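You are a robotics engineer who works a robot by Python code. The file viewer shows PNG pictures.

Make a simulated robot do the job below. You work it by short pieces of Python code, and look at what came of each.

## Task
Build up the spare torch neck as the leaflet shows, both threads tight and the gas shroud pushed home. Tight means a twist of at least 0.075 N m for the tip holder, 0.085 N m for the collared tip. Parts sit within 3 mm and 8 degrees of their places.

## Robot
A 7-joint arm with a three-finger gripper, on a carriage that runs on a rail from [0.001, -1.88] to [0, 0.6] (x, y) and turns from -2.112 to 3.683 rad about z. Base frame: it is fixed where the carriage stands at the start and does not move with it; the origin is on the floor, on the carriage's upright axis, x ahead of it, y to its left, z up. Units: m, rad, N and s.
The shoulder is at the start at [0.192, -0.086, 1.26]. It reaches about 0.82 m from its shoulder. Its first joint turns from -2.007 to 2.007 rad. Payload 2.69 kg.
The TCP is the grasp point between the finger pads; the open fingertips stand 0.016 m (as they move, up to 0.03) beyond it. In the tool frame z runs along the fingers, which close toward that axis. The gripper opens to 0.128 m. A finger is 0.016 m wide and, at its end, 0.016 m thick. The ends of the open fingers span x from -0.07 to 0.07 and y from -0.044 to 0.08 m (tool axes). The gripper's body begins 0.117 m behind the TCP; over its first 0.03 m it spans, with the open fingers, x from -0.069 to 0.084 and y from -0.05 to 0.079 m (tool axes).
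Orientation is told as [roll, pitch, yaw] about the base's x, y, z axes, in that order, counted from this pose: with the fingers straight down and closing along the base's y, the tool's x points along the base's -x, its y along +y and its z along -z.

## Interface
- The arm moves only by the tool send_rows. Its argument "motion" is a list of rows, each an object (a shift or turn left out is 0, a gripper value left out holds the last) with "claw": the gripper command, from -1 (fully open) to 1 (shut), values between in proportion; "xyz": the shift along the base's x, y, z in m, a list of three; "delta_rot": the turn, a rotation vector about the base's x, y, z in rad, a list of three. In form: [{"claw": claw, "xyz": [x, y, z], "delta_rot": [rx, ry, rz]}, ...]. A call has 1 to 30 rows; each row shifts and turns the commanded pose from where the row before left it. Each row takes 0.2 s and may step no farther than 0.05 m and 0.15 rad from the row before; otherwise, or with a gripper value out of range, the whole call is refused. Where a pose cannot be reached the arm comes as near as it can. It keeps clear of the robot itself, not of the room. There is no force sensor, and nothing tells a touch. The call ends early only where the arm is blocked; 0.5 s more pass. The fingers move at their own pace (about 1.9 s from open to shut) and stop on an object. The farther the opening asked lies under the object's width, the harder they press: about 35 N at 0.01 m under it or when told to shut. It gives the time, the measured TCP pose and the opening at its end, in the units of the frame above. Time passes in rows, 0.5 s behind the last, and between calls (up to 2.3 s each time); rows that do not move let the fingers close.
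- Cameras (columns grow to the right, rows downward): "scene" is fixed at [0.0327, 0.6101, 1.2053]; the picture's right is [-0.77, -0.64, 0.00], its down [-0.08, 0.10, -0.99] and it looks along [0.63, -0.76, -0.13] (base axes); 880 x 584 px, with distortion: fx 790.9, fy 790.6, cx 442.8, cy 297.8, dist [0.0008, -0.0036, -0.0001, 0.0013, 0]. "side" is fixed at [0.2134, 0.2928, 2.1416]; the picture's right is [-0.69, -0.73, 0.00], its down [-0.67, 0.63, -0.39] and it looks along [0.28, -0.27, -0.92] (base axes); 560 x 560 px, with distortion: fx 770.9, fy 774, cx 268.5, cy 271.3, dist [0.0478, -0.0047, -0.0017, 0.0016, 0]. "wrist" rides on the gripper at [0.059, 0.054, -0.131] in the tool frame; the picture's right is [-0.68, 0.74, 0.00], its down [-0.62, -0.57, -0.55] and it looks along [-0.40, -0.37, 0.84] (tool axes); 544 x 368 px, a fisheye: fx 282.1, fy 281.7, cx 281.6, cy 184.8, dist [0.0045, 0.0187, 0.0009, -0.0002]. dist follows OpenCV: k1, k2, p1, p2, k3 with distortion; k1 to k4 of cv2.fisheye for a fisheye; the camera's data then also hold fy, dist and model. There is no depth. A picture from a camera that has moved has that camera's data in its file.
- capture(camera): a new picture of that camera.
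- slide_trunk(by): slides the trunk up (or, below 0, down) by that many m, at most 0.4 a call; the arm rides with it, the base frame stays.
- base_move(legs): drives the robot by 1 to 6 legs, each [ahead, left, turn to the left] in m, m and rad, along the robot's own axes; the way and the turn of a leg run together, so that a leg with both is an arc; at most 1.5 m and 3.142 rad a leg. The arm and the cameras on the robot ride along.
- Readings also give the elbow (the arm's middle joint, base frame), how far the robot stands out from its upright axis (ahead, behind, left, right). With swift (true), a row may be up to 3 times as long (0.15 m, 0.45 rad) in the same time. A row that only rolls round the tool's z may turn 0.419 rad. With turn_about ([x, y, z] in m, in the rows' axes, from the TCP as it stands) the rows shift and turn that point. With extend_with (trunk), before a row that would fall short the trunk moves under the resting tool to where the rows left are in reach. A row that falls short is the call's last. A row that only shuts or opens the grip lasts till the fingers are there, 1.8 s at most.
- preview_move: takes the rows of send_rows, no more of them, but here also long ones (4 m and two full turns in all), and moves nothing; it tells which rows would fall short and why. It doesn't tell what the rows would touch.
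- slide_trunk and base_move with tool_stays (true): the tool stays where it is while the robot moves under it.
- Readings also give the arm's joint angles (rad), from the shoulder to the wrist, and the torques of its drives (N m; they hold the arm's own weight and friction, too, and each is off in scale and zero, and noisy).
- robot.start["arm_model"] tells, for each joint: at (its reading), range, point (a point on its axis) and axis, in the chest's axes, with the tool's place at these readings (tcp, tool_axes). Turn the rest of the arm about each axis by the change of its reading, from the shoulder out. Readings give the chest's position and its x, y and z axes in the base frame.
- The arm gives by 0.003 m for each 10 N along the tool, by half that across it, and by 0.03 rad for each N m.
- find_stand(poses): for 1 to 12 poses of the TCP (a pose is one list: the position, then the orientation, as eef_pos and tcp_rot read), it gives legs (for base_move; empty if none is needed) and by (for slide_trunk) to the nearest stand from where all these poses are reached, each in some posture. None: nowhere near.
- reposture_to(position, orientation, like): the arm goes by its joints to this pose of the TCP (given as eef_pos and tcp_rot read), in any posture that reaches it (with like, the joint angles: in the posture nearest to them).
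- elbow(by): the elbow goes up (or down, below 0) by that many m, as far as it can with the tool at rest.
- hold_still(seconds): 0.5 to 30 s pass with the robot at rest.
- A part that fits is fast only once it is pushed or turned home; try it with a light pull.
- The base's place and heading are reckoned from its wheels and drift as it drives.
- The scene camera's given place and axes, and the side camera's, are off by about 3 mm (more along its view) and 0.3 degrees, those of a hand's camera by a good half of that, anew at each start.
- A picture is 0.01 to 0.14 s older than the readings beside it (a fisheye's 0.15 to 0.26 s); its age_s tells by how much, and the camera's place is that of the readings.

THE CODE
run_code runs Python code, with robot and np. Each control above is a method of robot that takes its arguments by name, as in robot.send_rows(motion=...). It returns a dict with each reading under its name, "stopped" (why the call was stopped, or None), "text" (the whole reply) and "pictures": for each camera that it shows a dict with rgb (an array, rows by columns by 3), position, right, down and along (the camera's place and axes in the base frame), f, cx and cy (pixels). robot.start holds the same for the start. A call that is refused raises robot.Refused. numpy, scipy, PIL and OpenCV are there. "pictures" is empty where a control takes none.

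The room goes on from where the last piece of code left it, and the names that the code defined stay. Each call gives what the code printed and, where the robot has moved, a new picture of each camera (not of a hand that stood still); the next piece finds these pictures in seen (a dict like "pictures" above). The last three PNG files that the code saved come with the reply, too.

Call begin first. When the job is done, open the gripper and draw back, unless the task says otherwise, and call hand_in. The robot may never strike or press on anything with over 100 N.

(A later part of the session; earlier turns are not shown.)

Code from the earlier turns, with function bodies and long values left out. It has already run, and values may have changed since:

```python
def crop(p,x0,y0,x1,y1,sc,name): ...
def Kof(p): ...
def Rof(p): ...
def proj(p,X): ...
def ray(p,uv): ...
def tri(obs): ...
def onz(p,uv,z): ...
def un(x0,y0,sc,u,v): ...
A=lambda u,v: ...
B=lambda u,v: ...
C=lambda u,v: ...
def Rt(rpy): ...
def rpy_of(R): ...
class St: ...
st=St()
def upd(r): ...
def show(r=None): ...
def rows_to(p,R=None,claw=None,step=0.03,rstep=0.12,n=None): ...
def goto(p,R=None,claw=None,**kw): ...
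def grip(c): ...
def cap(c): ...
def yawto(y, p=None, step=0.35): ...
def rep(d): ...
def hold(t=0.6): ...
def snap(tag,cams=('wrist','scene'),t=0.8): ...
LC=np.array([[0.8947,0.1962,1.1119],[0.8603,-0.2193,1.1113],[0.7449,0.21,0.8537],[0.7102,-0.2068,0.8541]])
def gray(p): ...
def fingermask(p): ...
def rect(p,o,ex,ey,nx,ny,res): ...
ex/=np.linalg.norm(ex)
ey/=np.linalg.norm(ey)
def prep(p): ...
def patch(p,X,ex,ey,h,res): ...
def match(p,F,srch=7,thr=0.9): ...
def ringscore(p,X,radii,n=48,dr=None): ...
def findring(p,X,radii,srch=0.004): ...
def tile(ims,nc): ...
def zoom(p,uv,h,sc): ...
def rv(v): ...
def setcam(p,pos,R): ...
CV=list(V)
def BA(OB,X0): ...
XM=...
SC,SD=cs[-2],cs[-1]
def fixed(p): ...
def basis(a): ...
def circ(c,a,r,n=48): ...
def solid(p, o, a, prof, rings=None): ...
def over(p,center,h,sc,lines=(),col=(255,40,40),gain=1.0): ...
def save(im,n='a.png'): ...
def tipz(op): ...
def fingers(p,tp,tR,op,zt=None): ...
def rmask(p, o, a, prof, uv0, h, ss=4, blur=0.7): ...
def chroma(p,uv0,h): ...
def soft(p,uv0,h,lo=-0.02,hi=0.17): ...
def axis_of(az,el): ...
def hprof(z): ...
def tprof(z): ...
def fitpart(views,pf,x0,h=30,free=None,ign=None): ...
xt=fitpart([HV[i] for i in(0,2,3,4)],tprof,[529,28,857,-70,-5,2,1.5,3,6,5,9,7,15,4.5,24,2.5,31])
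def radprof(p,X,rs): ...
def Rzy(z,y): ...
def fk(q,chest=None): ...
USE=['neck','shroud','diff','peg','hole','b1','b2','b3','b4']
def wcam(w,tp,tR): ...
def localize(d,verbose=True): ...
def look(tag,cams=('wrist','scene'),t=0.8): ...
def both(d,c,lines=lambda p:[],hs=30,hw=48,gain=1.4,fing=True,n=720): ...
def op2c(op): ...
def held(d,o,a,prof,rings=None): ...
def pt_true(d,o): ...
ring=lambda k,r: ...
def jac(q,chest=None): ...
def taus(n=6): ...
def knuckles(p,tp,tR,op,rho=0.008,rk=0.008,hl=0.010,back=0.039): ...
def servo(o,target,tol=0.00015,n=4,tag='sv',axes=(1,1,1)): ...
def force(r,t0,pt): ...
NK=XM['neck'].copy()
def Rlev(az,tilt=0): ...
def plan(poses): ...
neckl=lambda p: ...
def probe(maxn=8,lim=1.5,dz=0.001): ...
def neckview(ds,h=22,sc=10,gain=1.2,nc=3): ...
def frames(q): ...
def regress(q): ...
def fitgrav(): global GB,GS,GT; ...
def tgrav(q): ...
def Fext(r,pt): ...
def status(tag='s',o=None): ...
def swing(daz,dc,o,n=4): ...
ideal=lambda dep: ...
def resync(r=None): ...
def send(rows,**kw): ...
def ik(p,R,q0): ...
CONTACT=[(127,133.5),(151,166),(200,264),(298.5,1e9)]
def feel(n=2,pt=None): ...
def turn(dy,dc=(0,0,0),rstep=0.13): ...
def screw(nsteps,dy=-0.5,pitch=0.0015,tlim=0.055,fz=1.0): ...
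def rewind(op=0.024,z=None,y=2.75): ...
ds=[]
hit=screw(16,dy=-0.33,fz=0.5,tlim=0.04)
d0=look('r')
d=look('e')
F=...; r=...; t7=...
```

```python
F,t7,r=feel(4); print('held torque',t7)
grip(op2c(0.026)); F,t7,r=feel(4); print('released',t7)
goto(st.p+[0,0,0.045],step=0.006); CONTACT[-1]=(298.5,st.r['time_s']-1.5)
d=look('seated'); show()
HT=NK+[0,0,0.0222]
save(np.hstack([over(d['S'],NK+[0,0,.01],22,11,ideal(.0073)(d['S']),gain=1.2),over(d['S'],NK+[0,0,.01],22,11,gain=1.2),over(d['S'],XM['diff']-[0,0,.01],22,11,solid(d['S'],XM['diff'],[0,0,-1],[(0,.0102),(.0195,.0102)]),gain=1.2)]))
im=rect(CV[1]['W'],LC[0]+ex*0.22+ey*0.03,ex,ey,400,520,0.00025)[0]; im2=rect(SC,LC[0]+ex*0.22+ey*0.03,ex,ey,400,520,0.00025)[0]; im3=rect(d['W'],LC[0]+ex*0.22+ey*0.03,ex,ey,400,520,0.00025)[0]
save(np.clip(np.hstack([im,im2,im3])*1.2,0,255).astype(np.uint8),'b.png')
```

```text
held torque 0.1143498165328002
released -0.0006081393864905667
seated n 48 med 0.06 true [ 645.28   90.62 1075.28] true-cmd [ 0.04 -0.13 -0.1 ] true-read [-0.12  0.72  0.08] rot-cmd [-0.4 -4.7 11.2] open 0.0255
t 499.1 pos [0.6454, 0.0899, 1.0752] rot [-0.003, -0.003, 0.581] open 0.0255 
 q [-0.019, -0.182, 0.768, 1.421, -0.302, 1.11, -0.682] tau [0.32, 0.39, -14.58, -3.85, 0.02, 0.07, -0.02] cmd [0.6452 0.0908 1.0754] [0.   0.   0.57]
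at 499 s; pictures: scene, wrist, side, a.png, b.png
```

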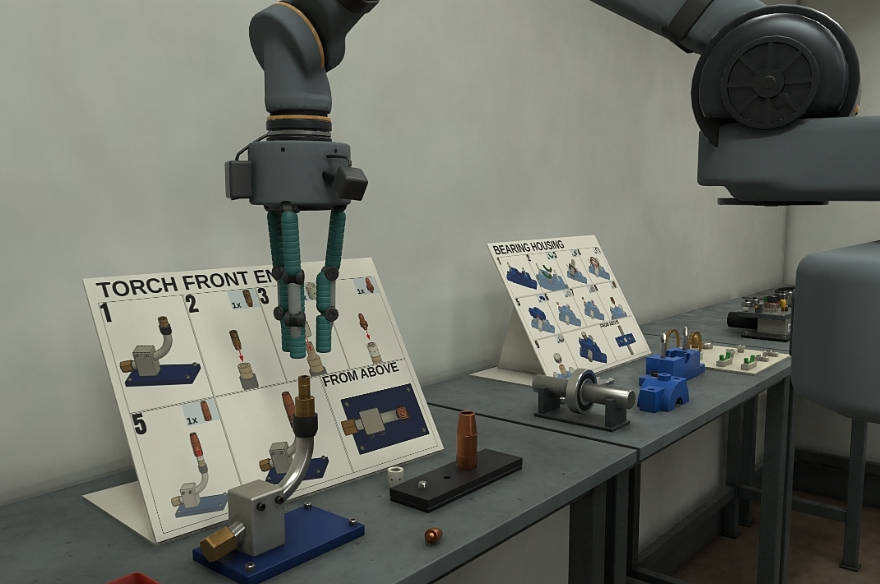

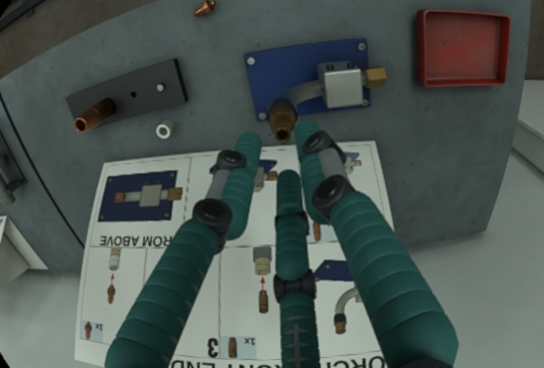

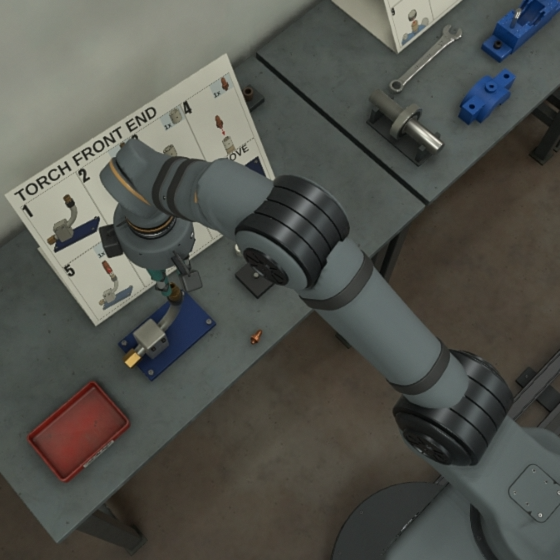

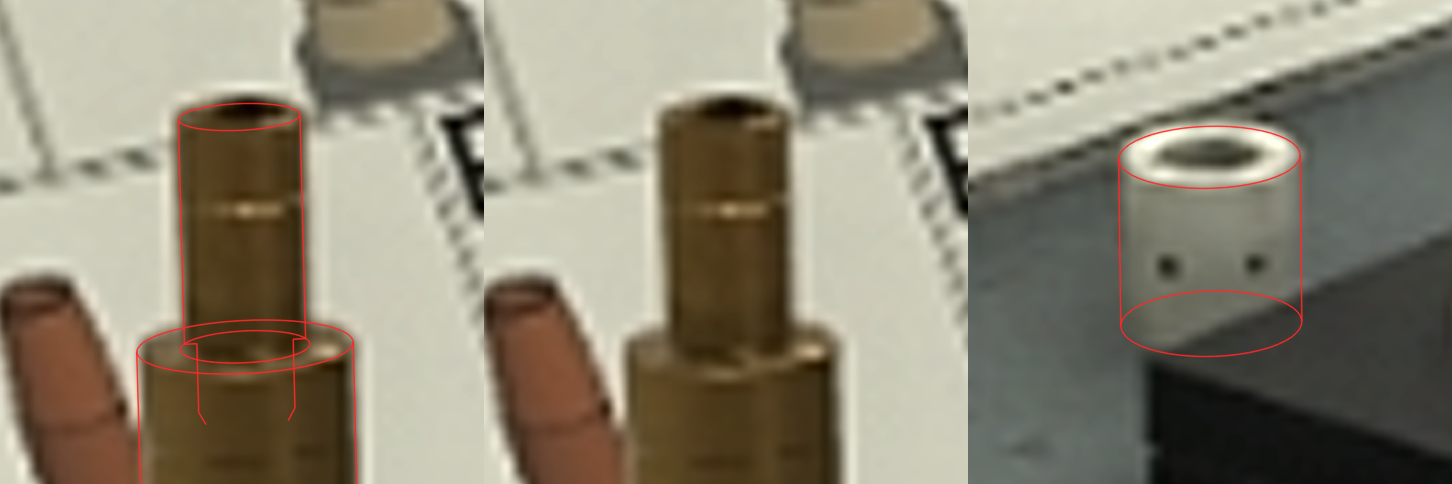

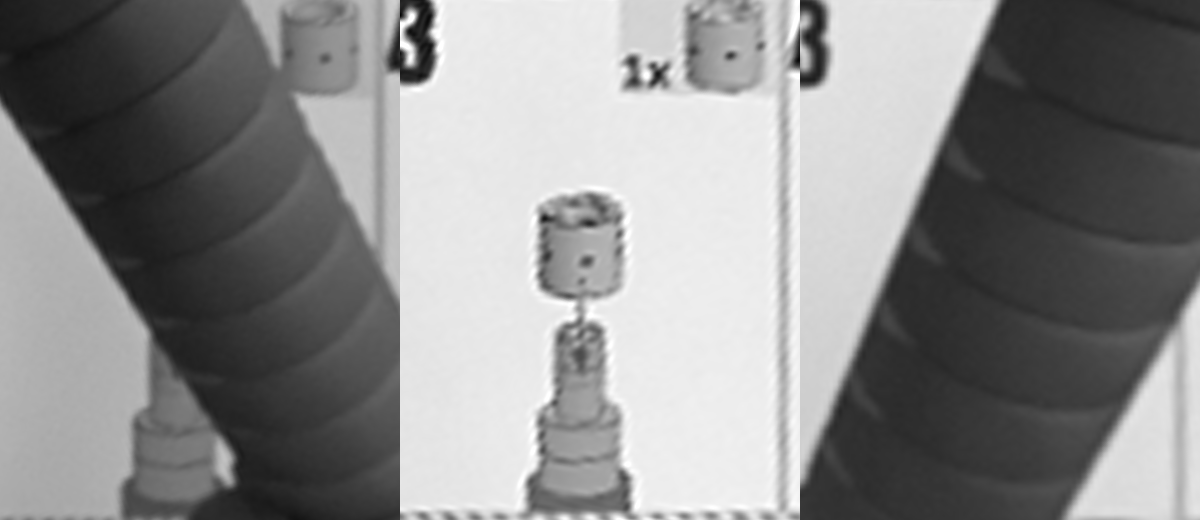

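```python
st.R=rv([0,0,0.012])@st.R; st.yaw+=0.012
DF=XM['diff'].copy()
goto([0.655,0.03,1.08],step=0.015); goto([DF[0],DF[1],1.03],step=0.018); yawto(np.radians(30)); grip(op2c(0.032))
goto([DF[0],DF[1],0.94],step=0.012); goto([DF[0]+0.0003,DF[1],0.908],step=0.006); d=look('overdiff'); show()
DP=[(0,.0102),(.0195,.0102)]
save(both(d,DF,lambda p:solid(p,DF,[0,0,-1],DP),hs=36,hw=48))
```

```text
overdiff n 13 med 0.10 true [676.06 -77.68 907.78] true-cmd [ 0.57 -0.39 -0.22] true-read [0.06 0.32 0.18] rot-cmd [ 0.2 -4.7  4.5] open 0.0315
t 508.1 pos [0.676, -0.078, 0.9076] rot [-0.002, -0.004, 0.529] open 0.0315 
 q [0.171, -0.059, 1.237, 1.187, -0.215, 0.831, -0.859] tau [0.21, 0.42, -16.33, -3.16, 0.01, 0.09, -0.02] cmd [ 0.6755 -0.0773  0.908 ] [0.     0.     0.5236]
at 508 s; pictures: scene, wrist, side, a.png
```

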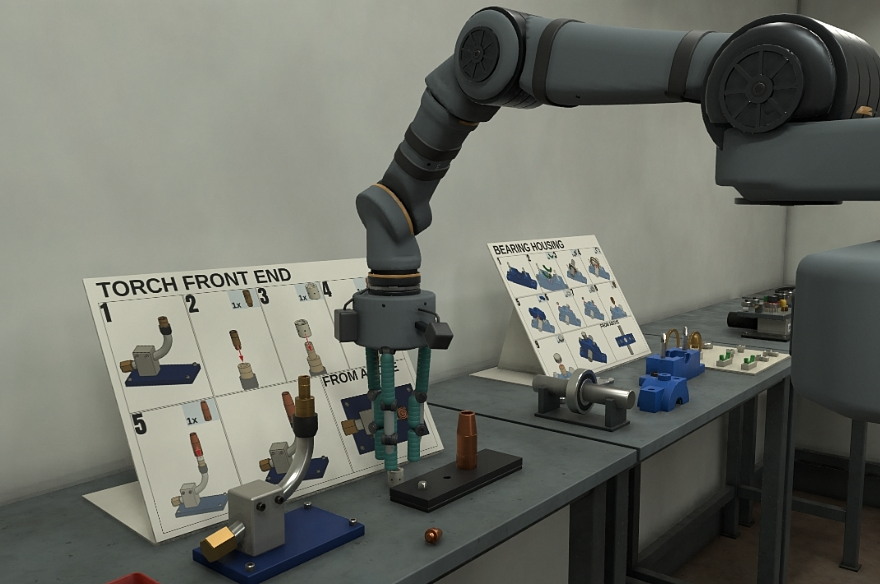

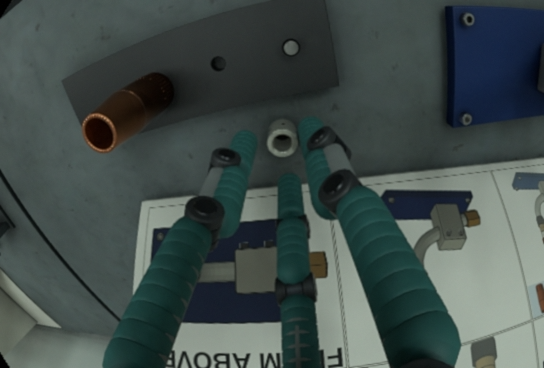

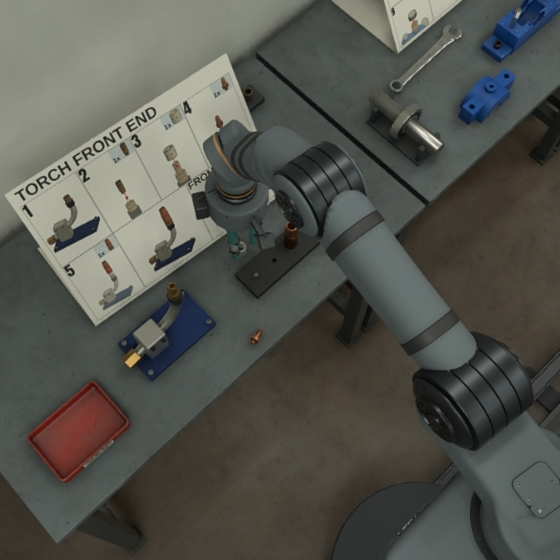

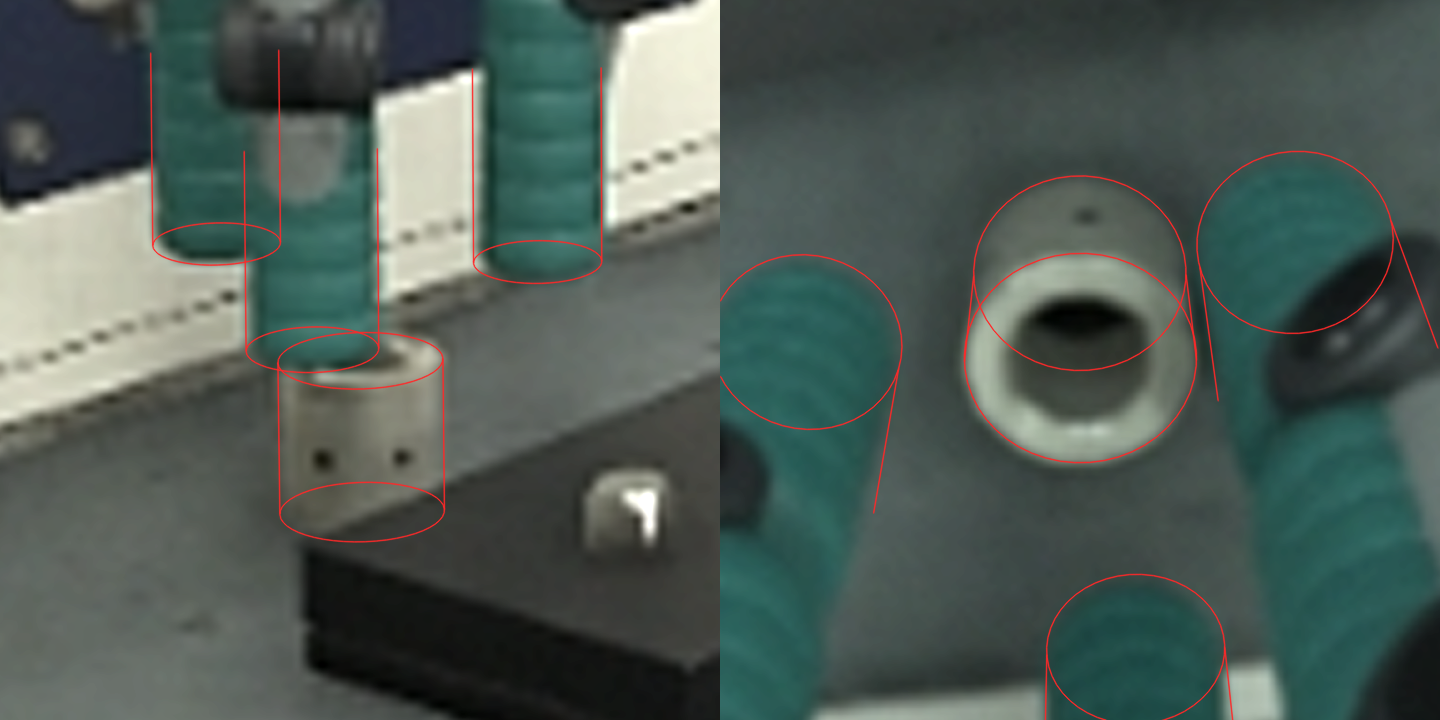

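```python
goto(st.p+[-0.0006,0.0003,0],n=1); goto([st.p[0],st.p[1],0.8848],step=0.004); d0=look('atdiff')
grip(op2c(0.024)); grip(op2c(0.0155)); USE.remove('diff'); d1=look('gripdiff')
do_t=np.array([0,0,(d1['tR'].T@(DF-[0,0,0.0195]-d1['tp']))[2]]); print(do_t, d1['tR'].T@(DF-d1['tp']))
goto(st.p+[0,0,0.03],step=0.005); d=look('liftdiff')
UP=np.array([0,0,-1.])
save(np.vstack([both(e,pt_true(e,do_t)+[0,0,.01],held(e,do_t,UP,DP),hs=26,hw=36,n=600,fing=False) for e in(d1,d)]))
```

```text
atdiff n 12 med 0.14 true [675.05 -76.8  884.81] true-cmd [0.16 0.2  0.01] true-read [ 1.75  1.2  -1.69] rot-cmd [-0.1 -5.3  4. ] open 0.0315
gripdiff n 13 med 0.11 true [675.08 -76.79 884.78] true-cmd [ 0.19  0.21 -0.02] true-read [ 1.78  1.21 -1.72] rot-cmd [-0.2 -5.2  4.1] open 0.0193
[0.    0.    0.035] [ 0.0002 -0.0005  0.0155]
liftdiff n 19 med 0.09 true [675.61 -77.43 914.2 ] true-cmd [ 0.72 -0.44 -0.6 ] true-read [1.41 1.07 0.8 ] rot-cmd [-0.2 -5.6  4.5] open 0.0193
at 515 s; pictures: scene, wrist, side, a.png
```

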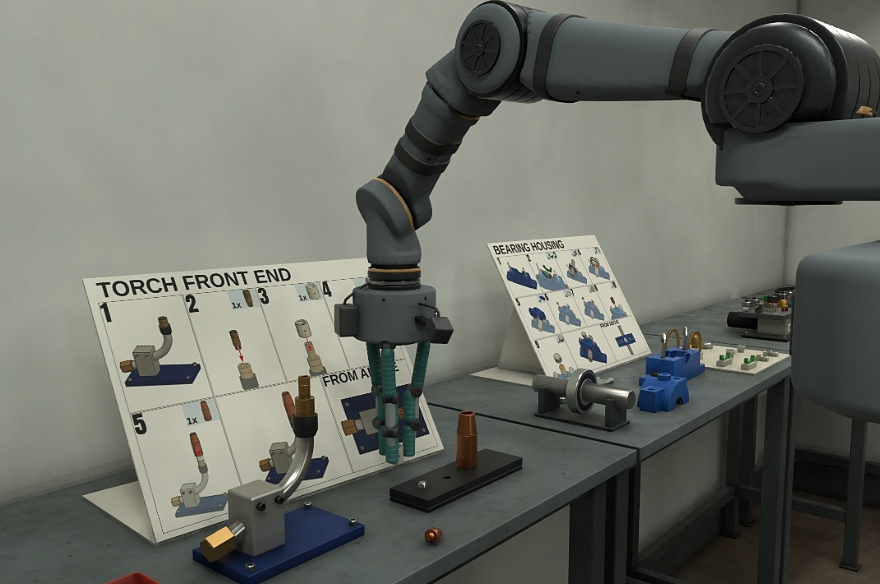

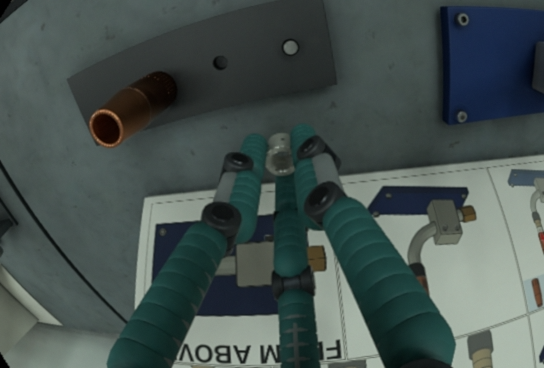

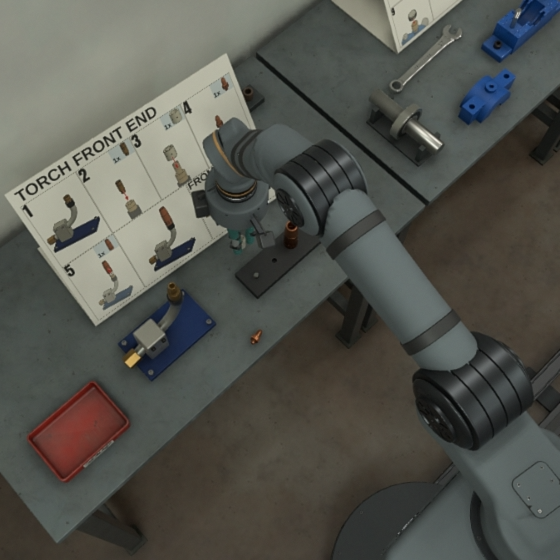

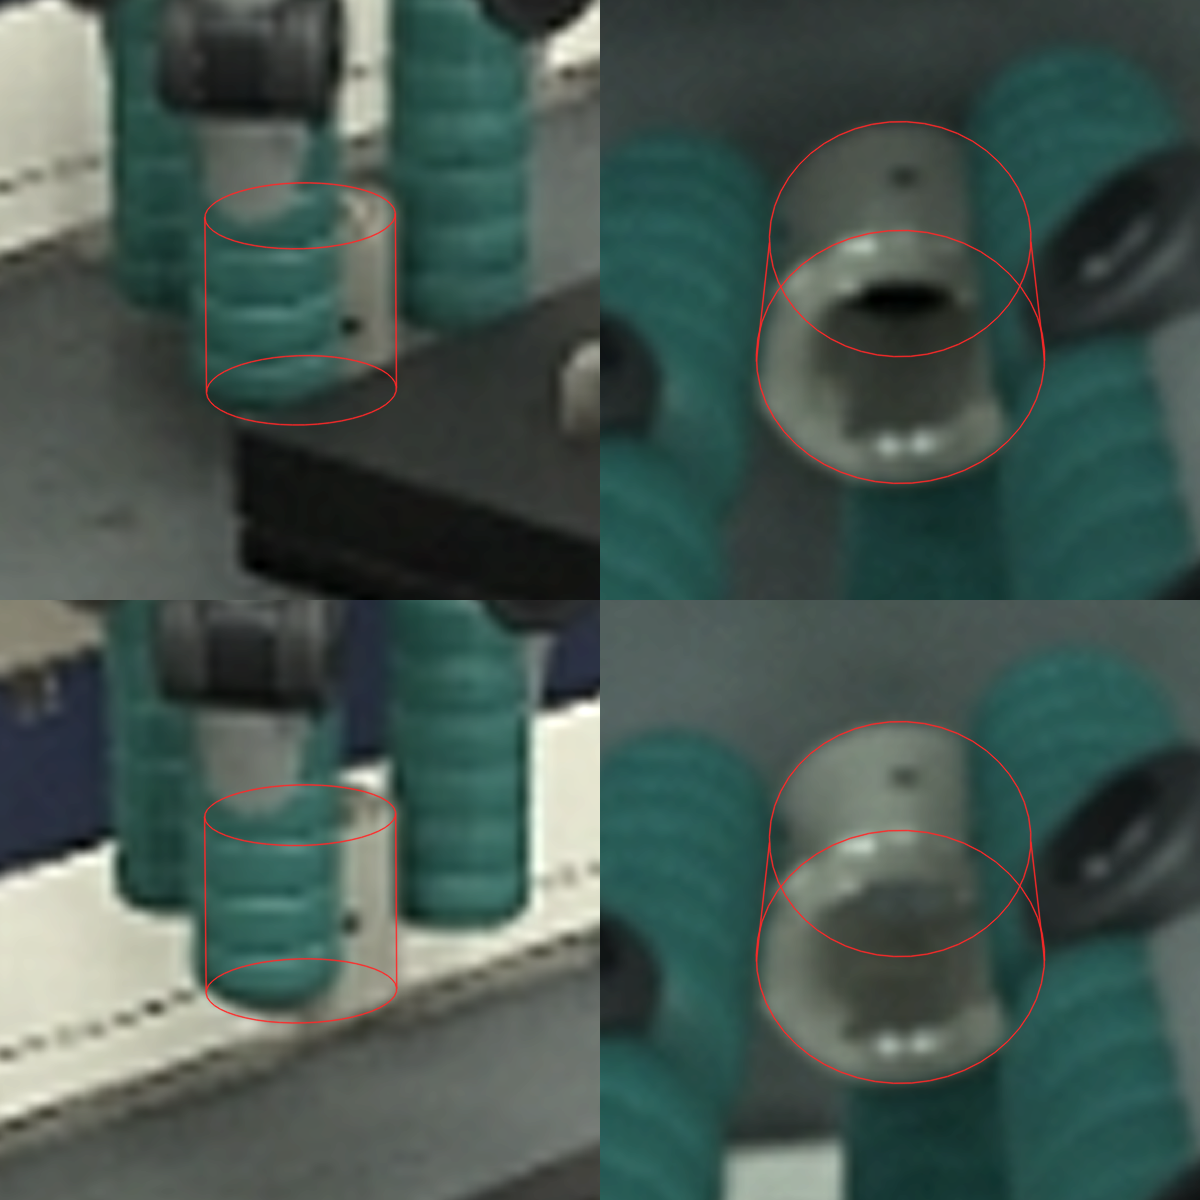

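```python
USE.remove('neck')
HT=NK+[0,0,0.0223]
goto([st.p[0],st.p[1],1.09],step=0.018); goto([NK[0],NK[1],1.09],step=0.018); goto(HT+[0,0,0.035+0.012],step=0.007); goto(HT+[0,0,0.035+0.0035],step=0.003)
def align(o,target,n=6,tol=0.00025,gain=0.7):
    for i in range(n):
        d=localize(snap('al',('wrist','scene'),0.6),verbose=False); e=(np.array(target)-pt_true(d,o)); 
        print('  err',(e*1e3).round(2),'tilt',(d['tR'][:2,2]*1e3).round(1))
        if np.linalg.norm(e[:2])<tol or i==n-1: break
        goto(st.p+e*[gain,gain,0.5],n=2)
    return d
d=align(do_t,HT+[0,0,0.003]); fitgrav()
save(both(d,HT,lambda p:held(d,do_t,UP,DP)(p)+ideal(.007)(p),hs=26,hw=36,fing=False))
```

```text
err [-0.63  0.49 -0.51] tilt [6.1 0.2]
  err [-0.17 -0.46 -0.54] tilt [5.7 0.1]
  err [-0.2  -0.38 -0.5 ] tilt [5.7 0.1]
  err [-0.14 -0.31  0.52] tilt [5.7 0.1]
  err [-0.19 -0.34  0.5 ] tilt [5.7 0.1]
  err [ 0.62  0.29 -0.45] tilt [5.9 0.2]
177 resid sd [0.197  0.2306 0.1858 0.1416 0.08   0.0628 0.0297] [1.     1.     0.9522 0.7023 1.223  1.0099 0.9998] [ 0.238   0.3086  0.7837  0.3661  0.0175  0.0706 -0.0054]
at 529 s; pictures: scene, wrist, side, a.png
```

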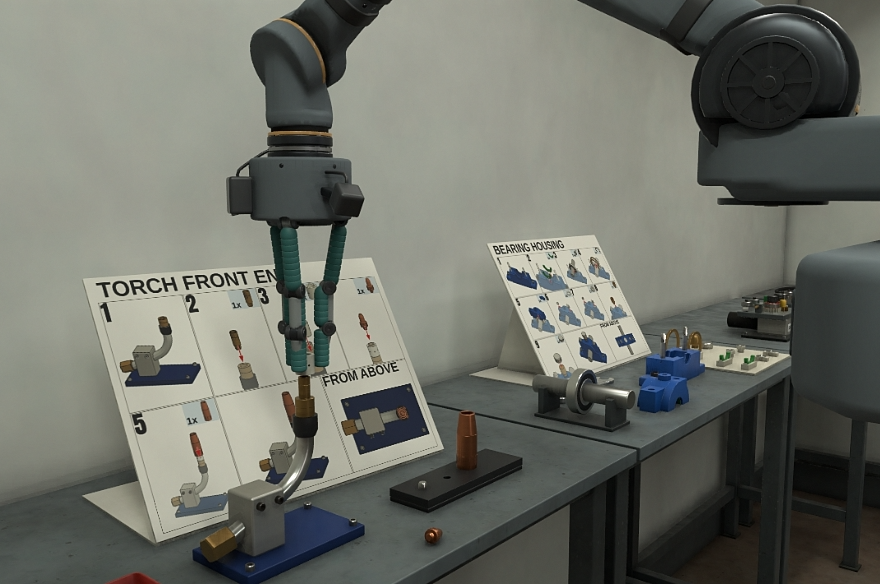

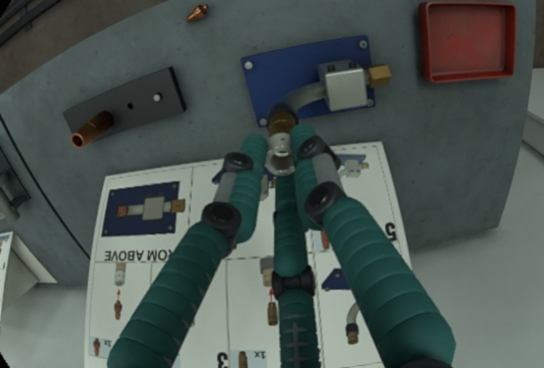

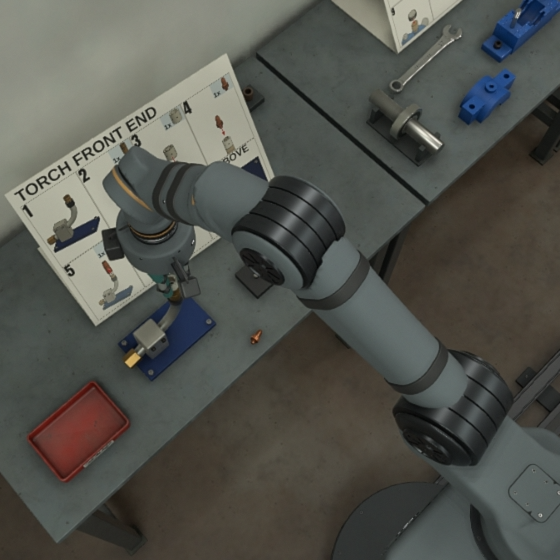

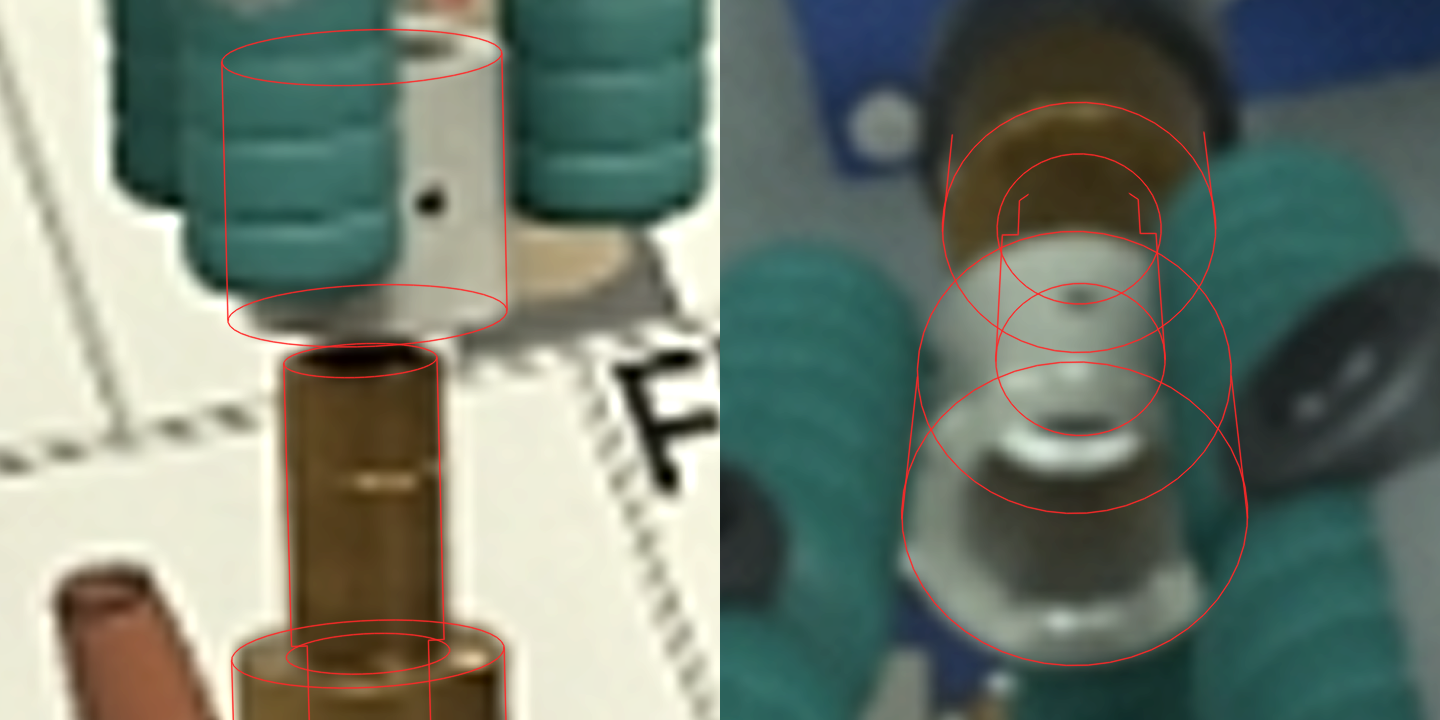

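```python
CONTACT.append((st.r['time_s'],1e9))
def descend(o,zref,zend,dz=0.001,flim=4,n=40,lat=0.15):
    F=np.zeros(3)
    for i in range(n):
        dc=np.clip(F[:2]*lat,-0.4,0.4)*1e-3
        goto(st.p+[dc[0],dc[1],-dz],n=2); r=hold(0.5); F=Fext(r,st.p+st.R@o)
        h=(np.array(r['eef_pos'])+Rt(r['tcp_rot'])@o)[2]-zref; hc=(st.p+st.R@o)[2]-zref
        print('cmd',((st.p+st.R@o-NK)[:2]*1e3).round(2),'hc %.1f h %.1f'%(hc*1e3,h*1e3),'F',F.round(1),'op',r['opening'])
        if F[2]>flim or np.linalg.norm(F)>2.5*flim: return True
        if hc<zend: return False
    return False
goto(st.p+[0.0003,0.00015,0],n=1)
hit=descend(do_t,HT[2],-0.006); d=look('d1'); print((pt_true(d,do_t)-HT)*1e3)
save(both(d,HT,lambda p:held(d,do_t,UP,DP)(p)+ideal(.007)(p),hs=26,hw=36,fing=False))
```

```text
cmd [-0.62 -0.56] hc 2.2 h 1.8 F [ 0.1  0.2 -0.3] op 0.0193
cmd [-0.61 -0.52] hc 1.2 h 1.1 F [ 0.1  0.1 -0.2] op 0.0193
cmd [-0.59 -0.5 ] hc 0.2 h 0.9 F [ 0.1  0.1 -0.6] op 0.0193
cmd [-0.57 -0.48] hc -0.8 h 0.5 F [ 0.6  0.1 -0.1] op 0.0193
cmd [-0.48 -0.47] hc -1.8 h 0.3 F [0.7 0.1 1.9] op 0.0193
cmd [-0.37 -0.45] hc -2.8 h -3.1 F [ 0.6  0.3 -0.6] op 0.0193
cmd [-0.28 -0.4 ] hc -3.8 h -3.9 F [ 0.2  0.1 -0.1] op 0.0193
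cmd [-0.25 -0.38] hc -4.8 h -5.6 F [0.1 0.1 0.1] op 0.0193
cmd [-0.23 -0.37] hc -5.8 h -5.9 F [-0.   0.2  0.2] op 0.0193
cmd [-0.23 -0.34] hc -6.8 h -6.3 F [ 0.2  0.1 -0.3] op 0.0193
d1 n 35 med 0.07 true [ 644.47   90.64 1049.84] true-cmd [-0.24  0.22 -0.17] true-read [ 0.87  0.14 -0.66] rot-cmd [ 0.3 -6.1  5.1] open 0.0193
[-0.2582 -0.1068 -6.9233]
at 540 s; pictures: scene, wrist, side, a.png
```

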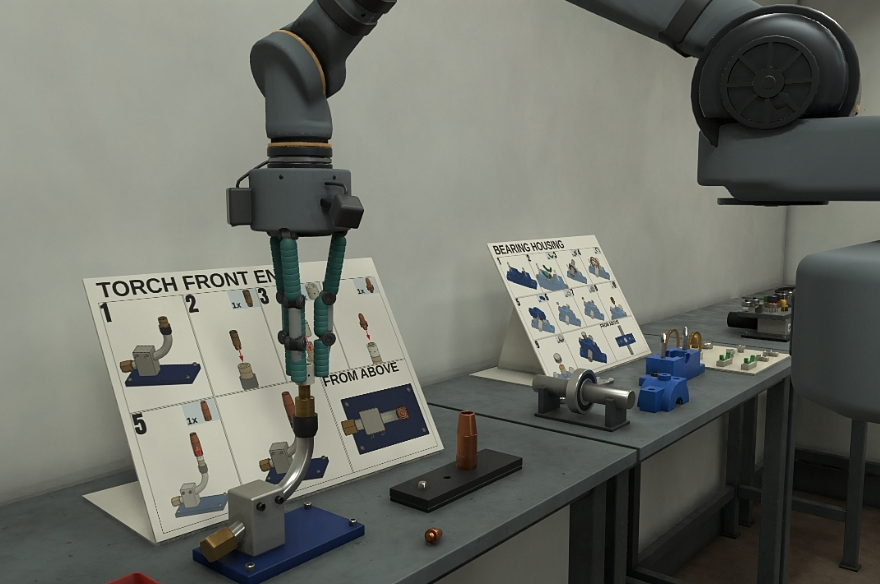

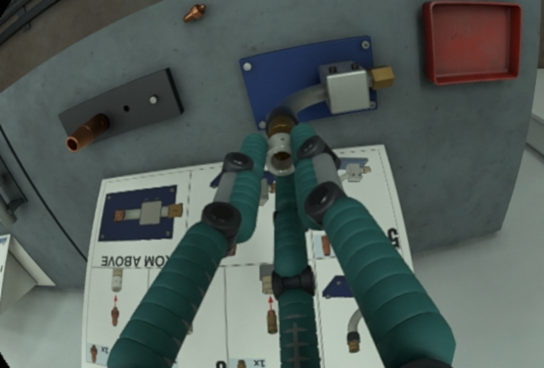

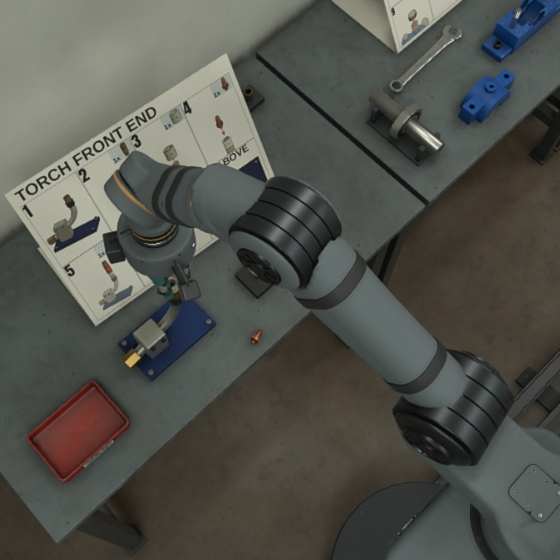

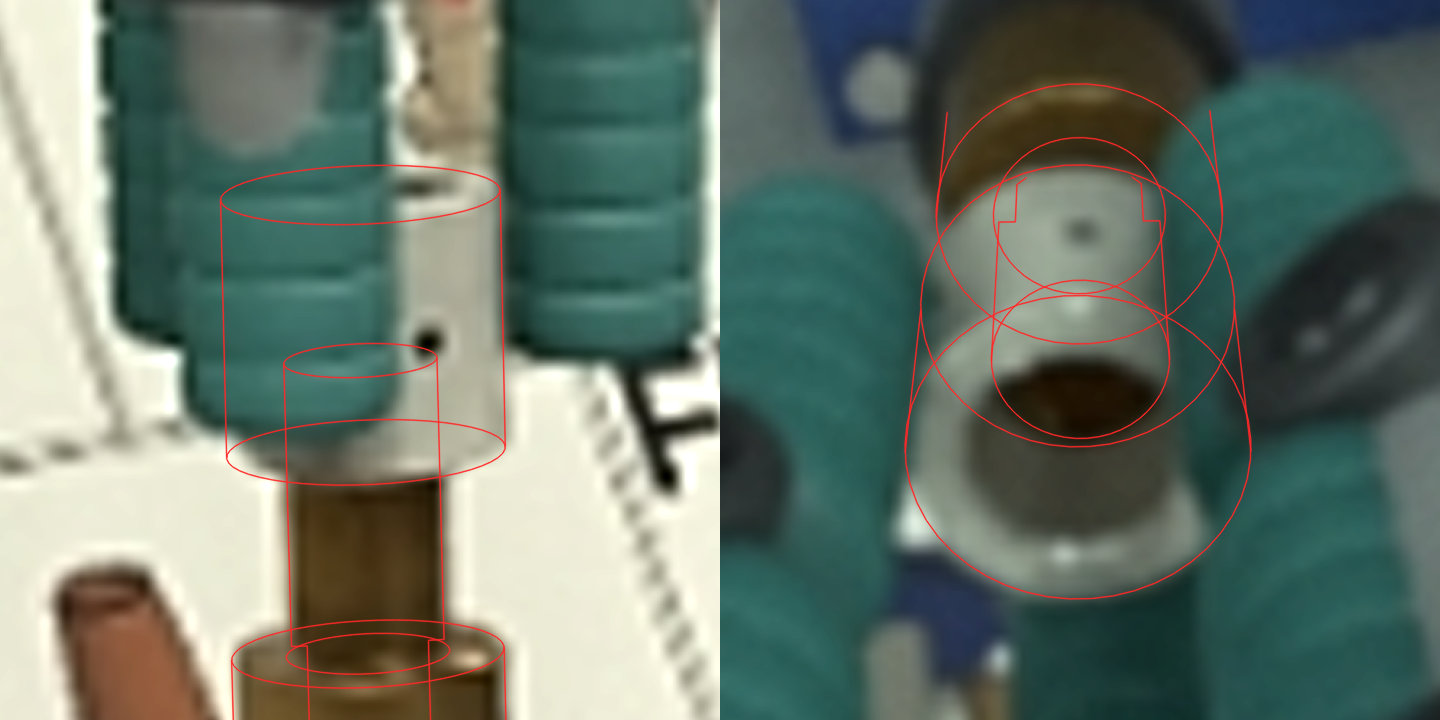

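```python
hit=descend(do_t,NK[2],0.003,dz=0.002); 
if not hit: hit=descend(do_t,NK[2],-0.003,dz=0.0008,flim=3.5)
d=look('d2'); print(hit,(pt_true(d,do_t)-NK)*1e3)
save(both(d,NK+[0,0,.012],lambda p:held(d,do_t,UP,DP)(p)+ideal(.007)(p),hs=26,hw=36,fing=False))
```

```text
cmd [-0.23 -0.34] hc 13.5 h 14.3 F [ 0.1 -0.1  0.1] op 0.0193
cmd [-0.22 -0.36] hc 11.5 h 12.2 F [-0.1 -0.1  0.1] op 0.0193
cmd [-0.23 -0.37] hc 9.5 h 8.4 F [-0.   0.  -0.1] op 0.0193
cmd [-0.23 -0.36] hc 7.5 h 8.5 F [ 0.1  0.1 -0. ] op 0.0193
cmd [-0.22 -0.34] hc 5.5 h 4.9 F [ 0.   0.  -0.5] op 0.0193
cmd [-0.21 -0.34] hc 3.5 h 2.8 F [-0.1 -0.1 -0.3] op 0.0193
cmd [-0.22 -0.35] hc 1.5 h 2.0 F [1.4 1.1 0.3] op 0.0193
cmd [-0.22 -0.35] hc 0.7 h 1.1 F [0.1 0.3 0.7] op 0.0193
cmd [-0.21 -0.31] hc -0.1 h 0.7 F [0.4 0.2 1.6] op 0.0193
cmd [-0.15 -0.28] hc -0.9 h 0.7 F [0.3 0.1 2.4] op 0.0193
cmd [-0.1  -0.27] hc -1.7 h 0.7 F [0.4 0.1 4.2] op 0.0193
d2 n 36 med 0.08 true [ 644.51   90.4  1034.98] true-cmd [-0.33 -0.09  2.17] true-read [-1.09  0.2  -0.22] rot-cmd [ 0.8 -6.9  5.5] open 0.0193
True [-0.1874 -0.3304  0.5173]
at 553 s; pictures: scene, wrist, side, a.png
```

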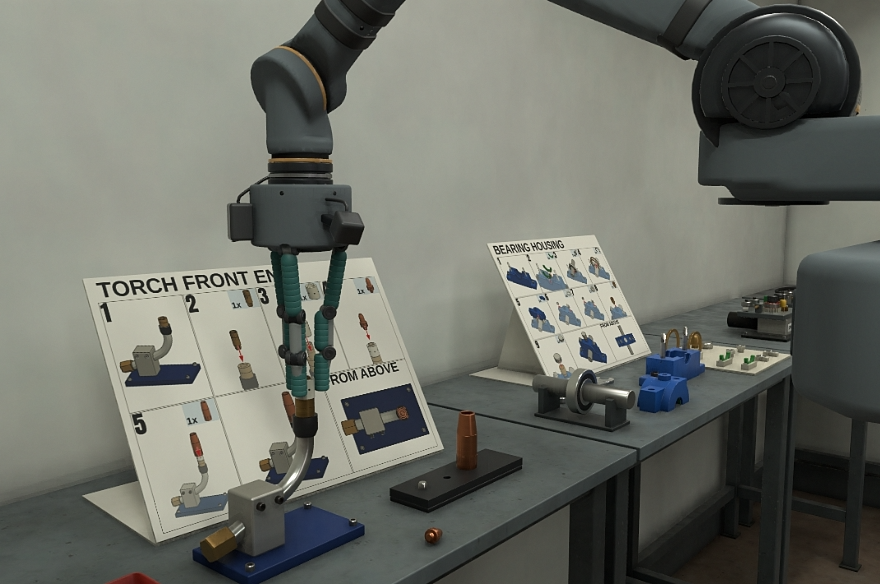

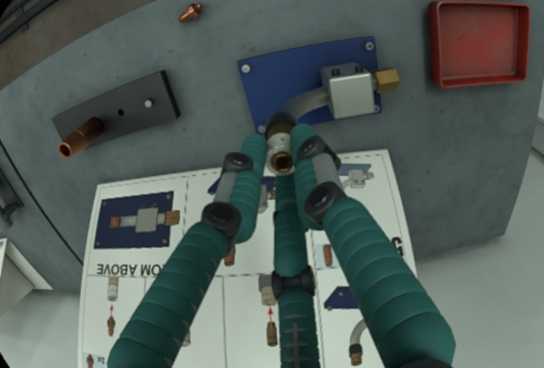

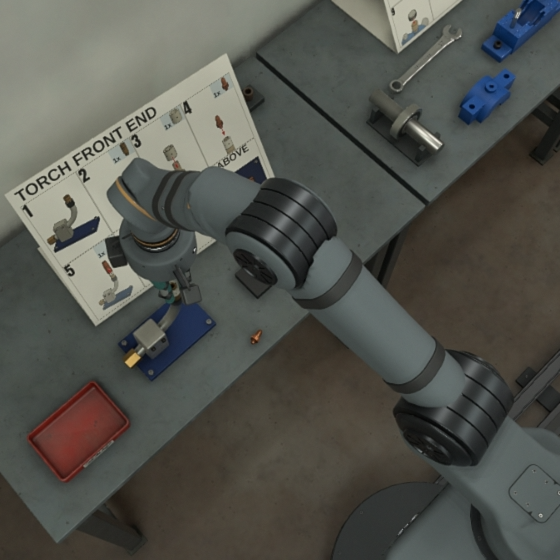

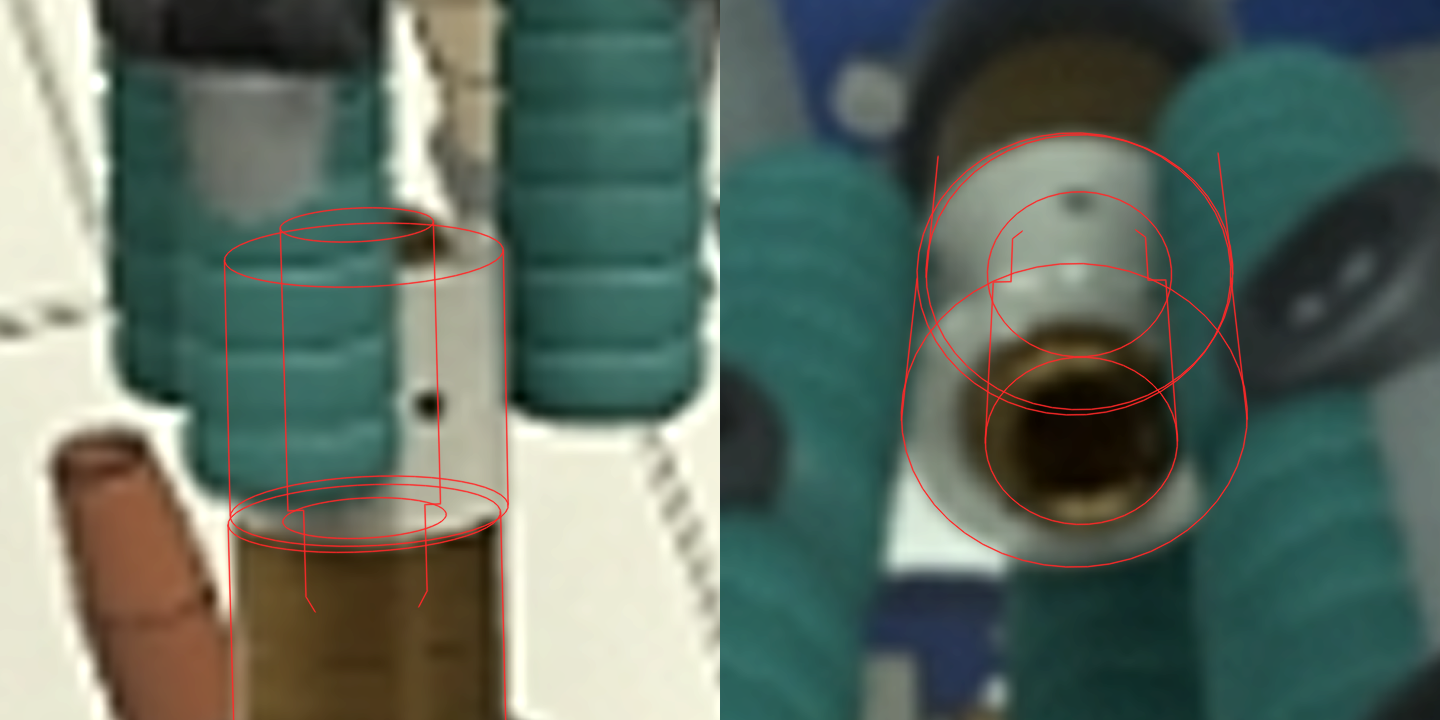

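```python
goto(st.p+[0,0,0.0015],n=2); grip(op2c(0.023)); grip(op2c(0.03)); goto(st.p+[0,0,0.05],step=0.006); CONTACT[-1]=(CONTACT[-1][0],st.r['time_s']-1.5)
d0=look('diffon')
goto([0.56,0.03,1.08],step=0.018); grip(op2c(0.045)); goto([0.537,0.008,0.99],step=0.015)
TV=[]
goto([0.537,0.008,0.93],step=0.01)
for y in(0.3,-1.3,np.radians(-163.6)):
    yawto(y); TV.append(look('tip'))
TP=tprof(xt[5:])
xt2=fitpart([e['W'] for e in TV],tprof,xt,free=[0,1,2,3,4]); print(xt2[:5],xt[:5])
to=xt2[:3]*1e-3; ta=axis_of(*np.radians(xt2[3:5]))
save(tile([over(d0['S'],NK+[0,0,.01],24,10,gain=1.1)]+[over(e['W'],to+ta*.015,30,8,solid(e['W'],to,ta,TP),col=(0,0,255),gain=1.6) for e in TV],2))
```

```text
diffon n 40 med 0.07 true [ 644.28   90.23 1085.18] true-cmd [-0.56 -0.25  0.86] true-read [-0.32  1.43 -0.32] rot-cmd [ 0.2 -5.3  5.4] open 0.0298
tip n 15 med 0.07 true [537.61   8.05 930.35] true-cmd [0.61 0.05 0.35] true-read [ 1.41  0.35 -0.35] rot-cmd [-0.4 -4.2  1.2] open 0.0445
tip n 6 med 0.08 true [537.38   7.26 929.74] true-cmd [ 0.38 -0.74 -0.26] true-read [ 1.08 -0.24 -0.96] rot-cmd [ 0.7 -1.4  2.7] open 0.0445
tip n 3 med 0.45 true [537.11   7.14 930.95] true-cmd [ 0.11 -0.86  0.95] true-read [ 0.41 -0.96  0.45] rot-cmd [1.9 5.4 4.2] open 0.0445
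[530.0651  30.0996 861.058  -73.732  -13.689 ] [530.1685  30.1078 860.5314 -73.6005 -13.4488]
at 569 s; pictures: scene, wrist, side, a.png
```

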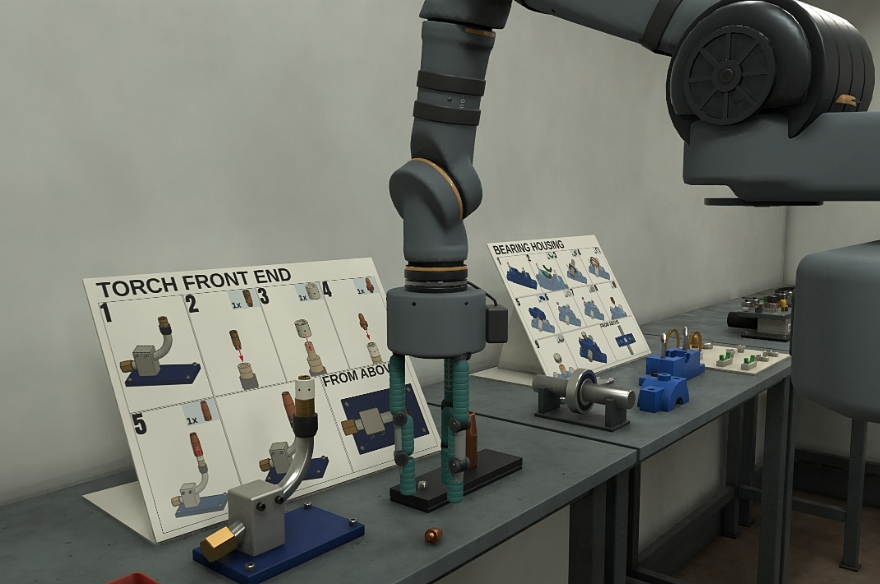

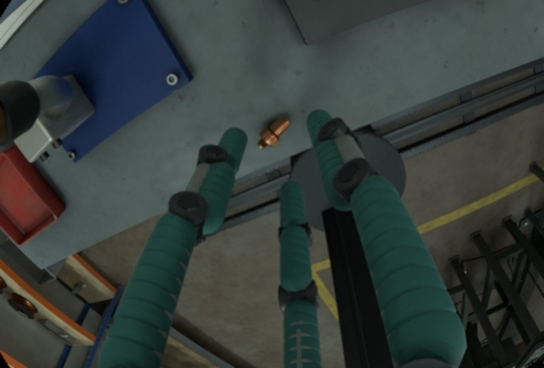

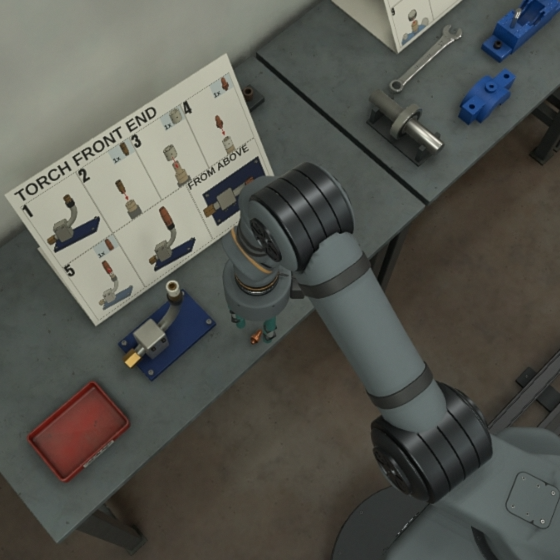

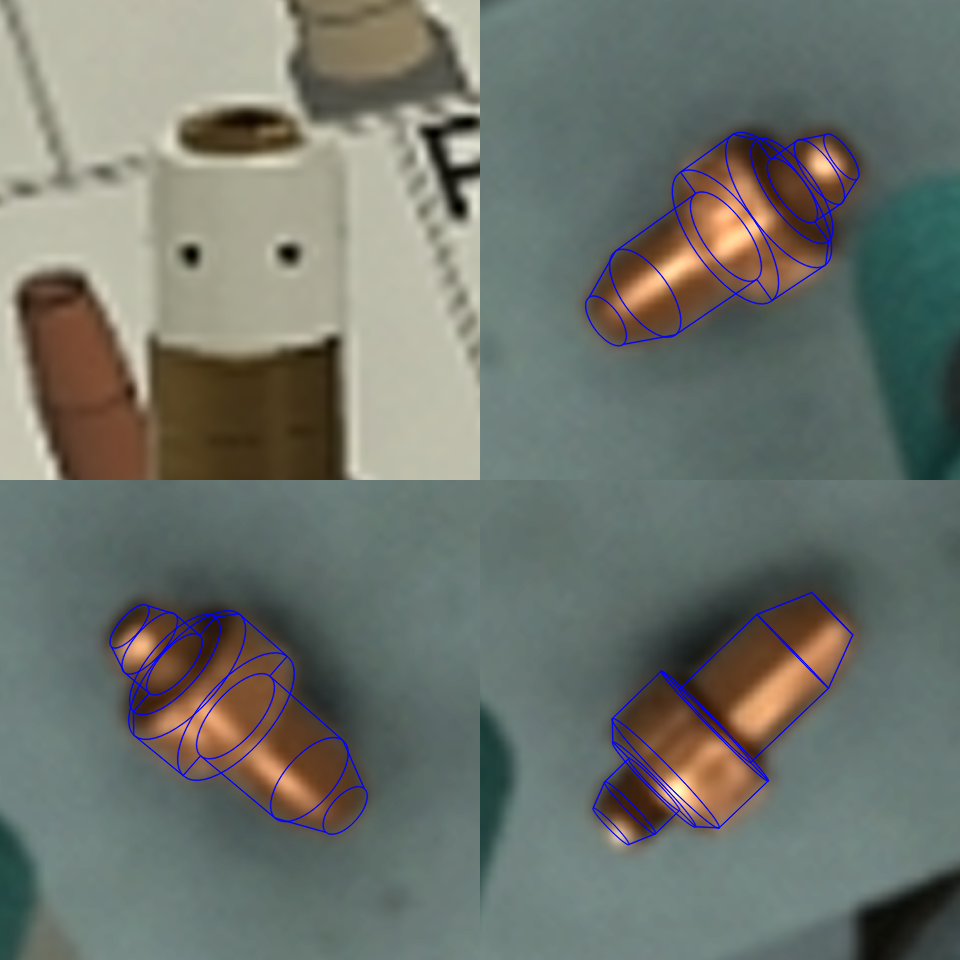

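```python
to=(xt[:3]+xt2[:3])/2*1e-3
th=axis_of(np.radians(xt2[3]),0); pk=to+ta*0.021+th*0.0075
grip(op2c(0.025)); goto([pk[0],pk[1]+0.0006,0.90],step=0.008); d1=look('hov')
goto([st.p[0],st.p[1],0.8835],step=0.004); d=look('hov2'); print(Fext(d['r'],pk))
save(np.vstack([both(e,to+ta*.02+[0,0,.005],lambda p:solid(p,to,ta,TP,rings=[0,8]),hs=28,hw=42,n=600) for e in(d1,d)]))
```

```text
hov n 2 med 9.00 true [536.7   3.5 900.7] true-cmd [-1.23 -0.42  0.7 ] true-read [0. 0. 0.] rot-cmd [1.5 5.6 4.4] open 0.0242
hov2 n 2 med 9.00 true [537.9   3.5 883.6] true-cmd [-0.03 -0.42  0.1 ] true-read [0. 0. 0.] rot-cmd [1.5 5.6 4.4] open 0.0242
[ 0.0744 -0.2224 -0.5215]
at 574 s; pictures: scene, wrist, side, a.png
```

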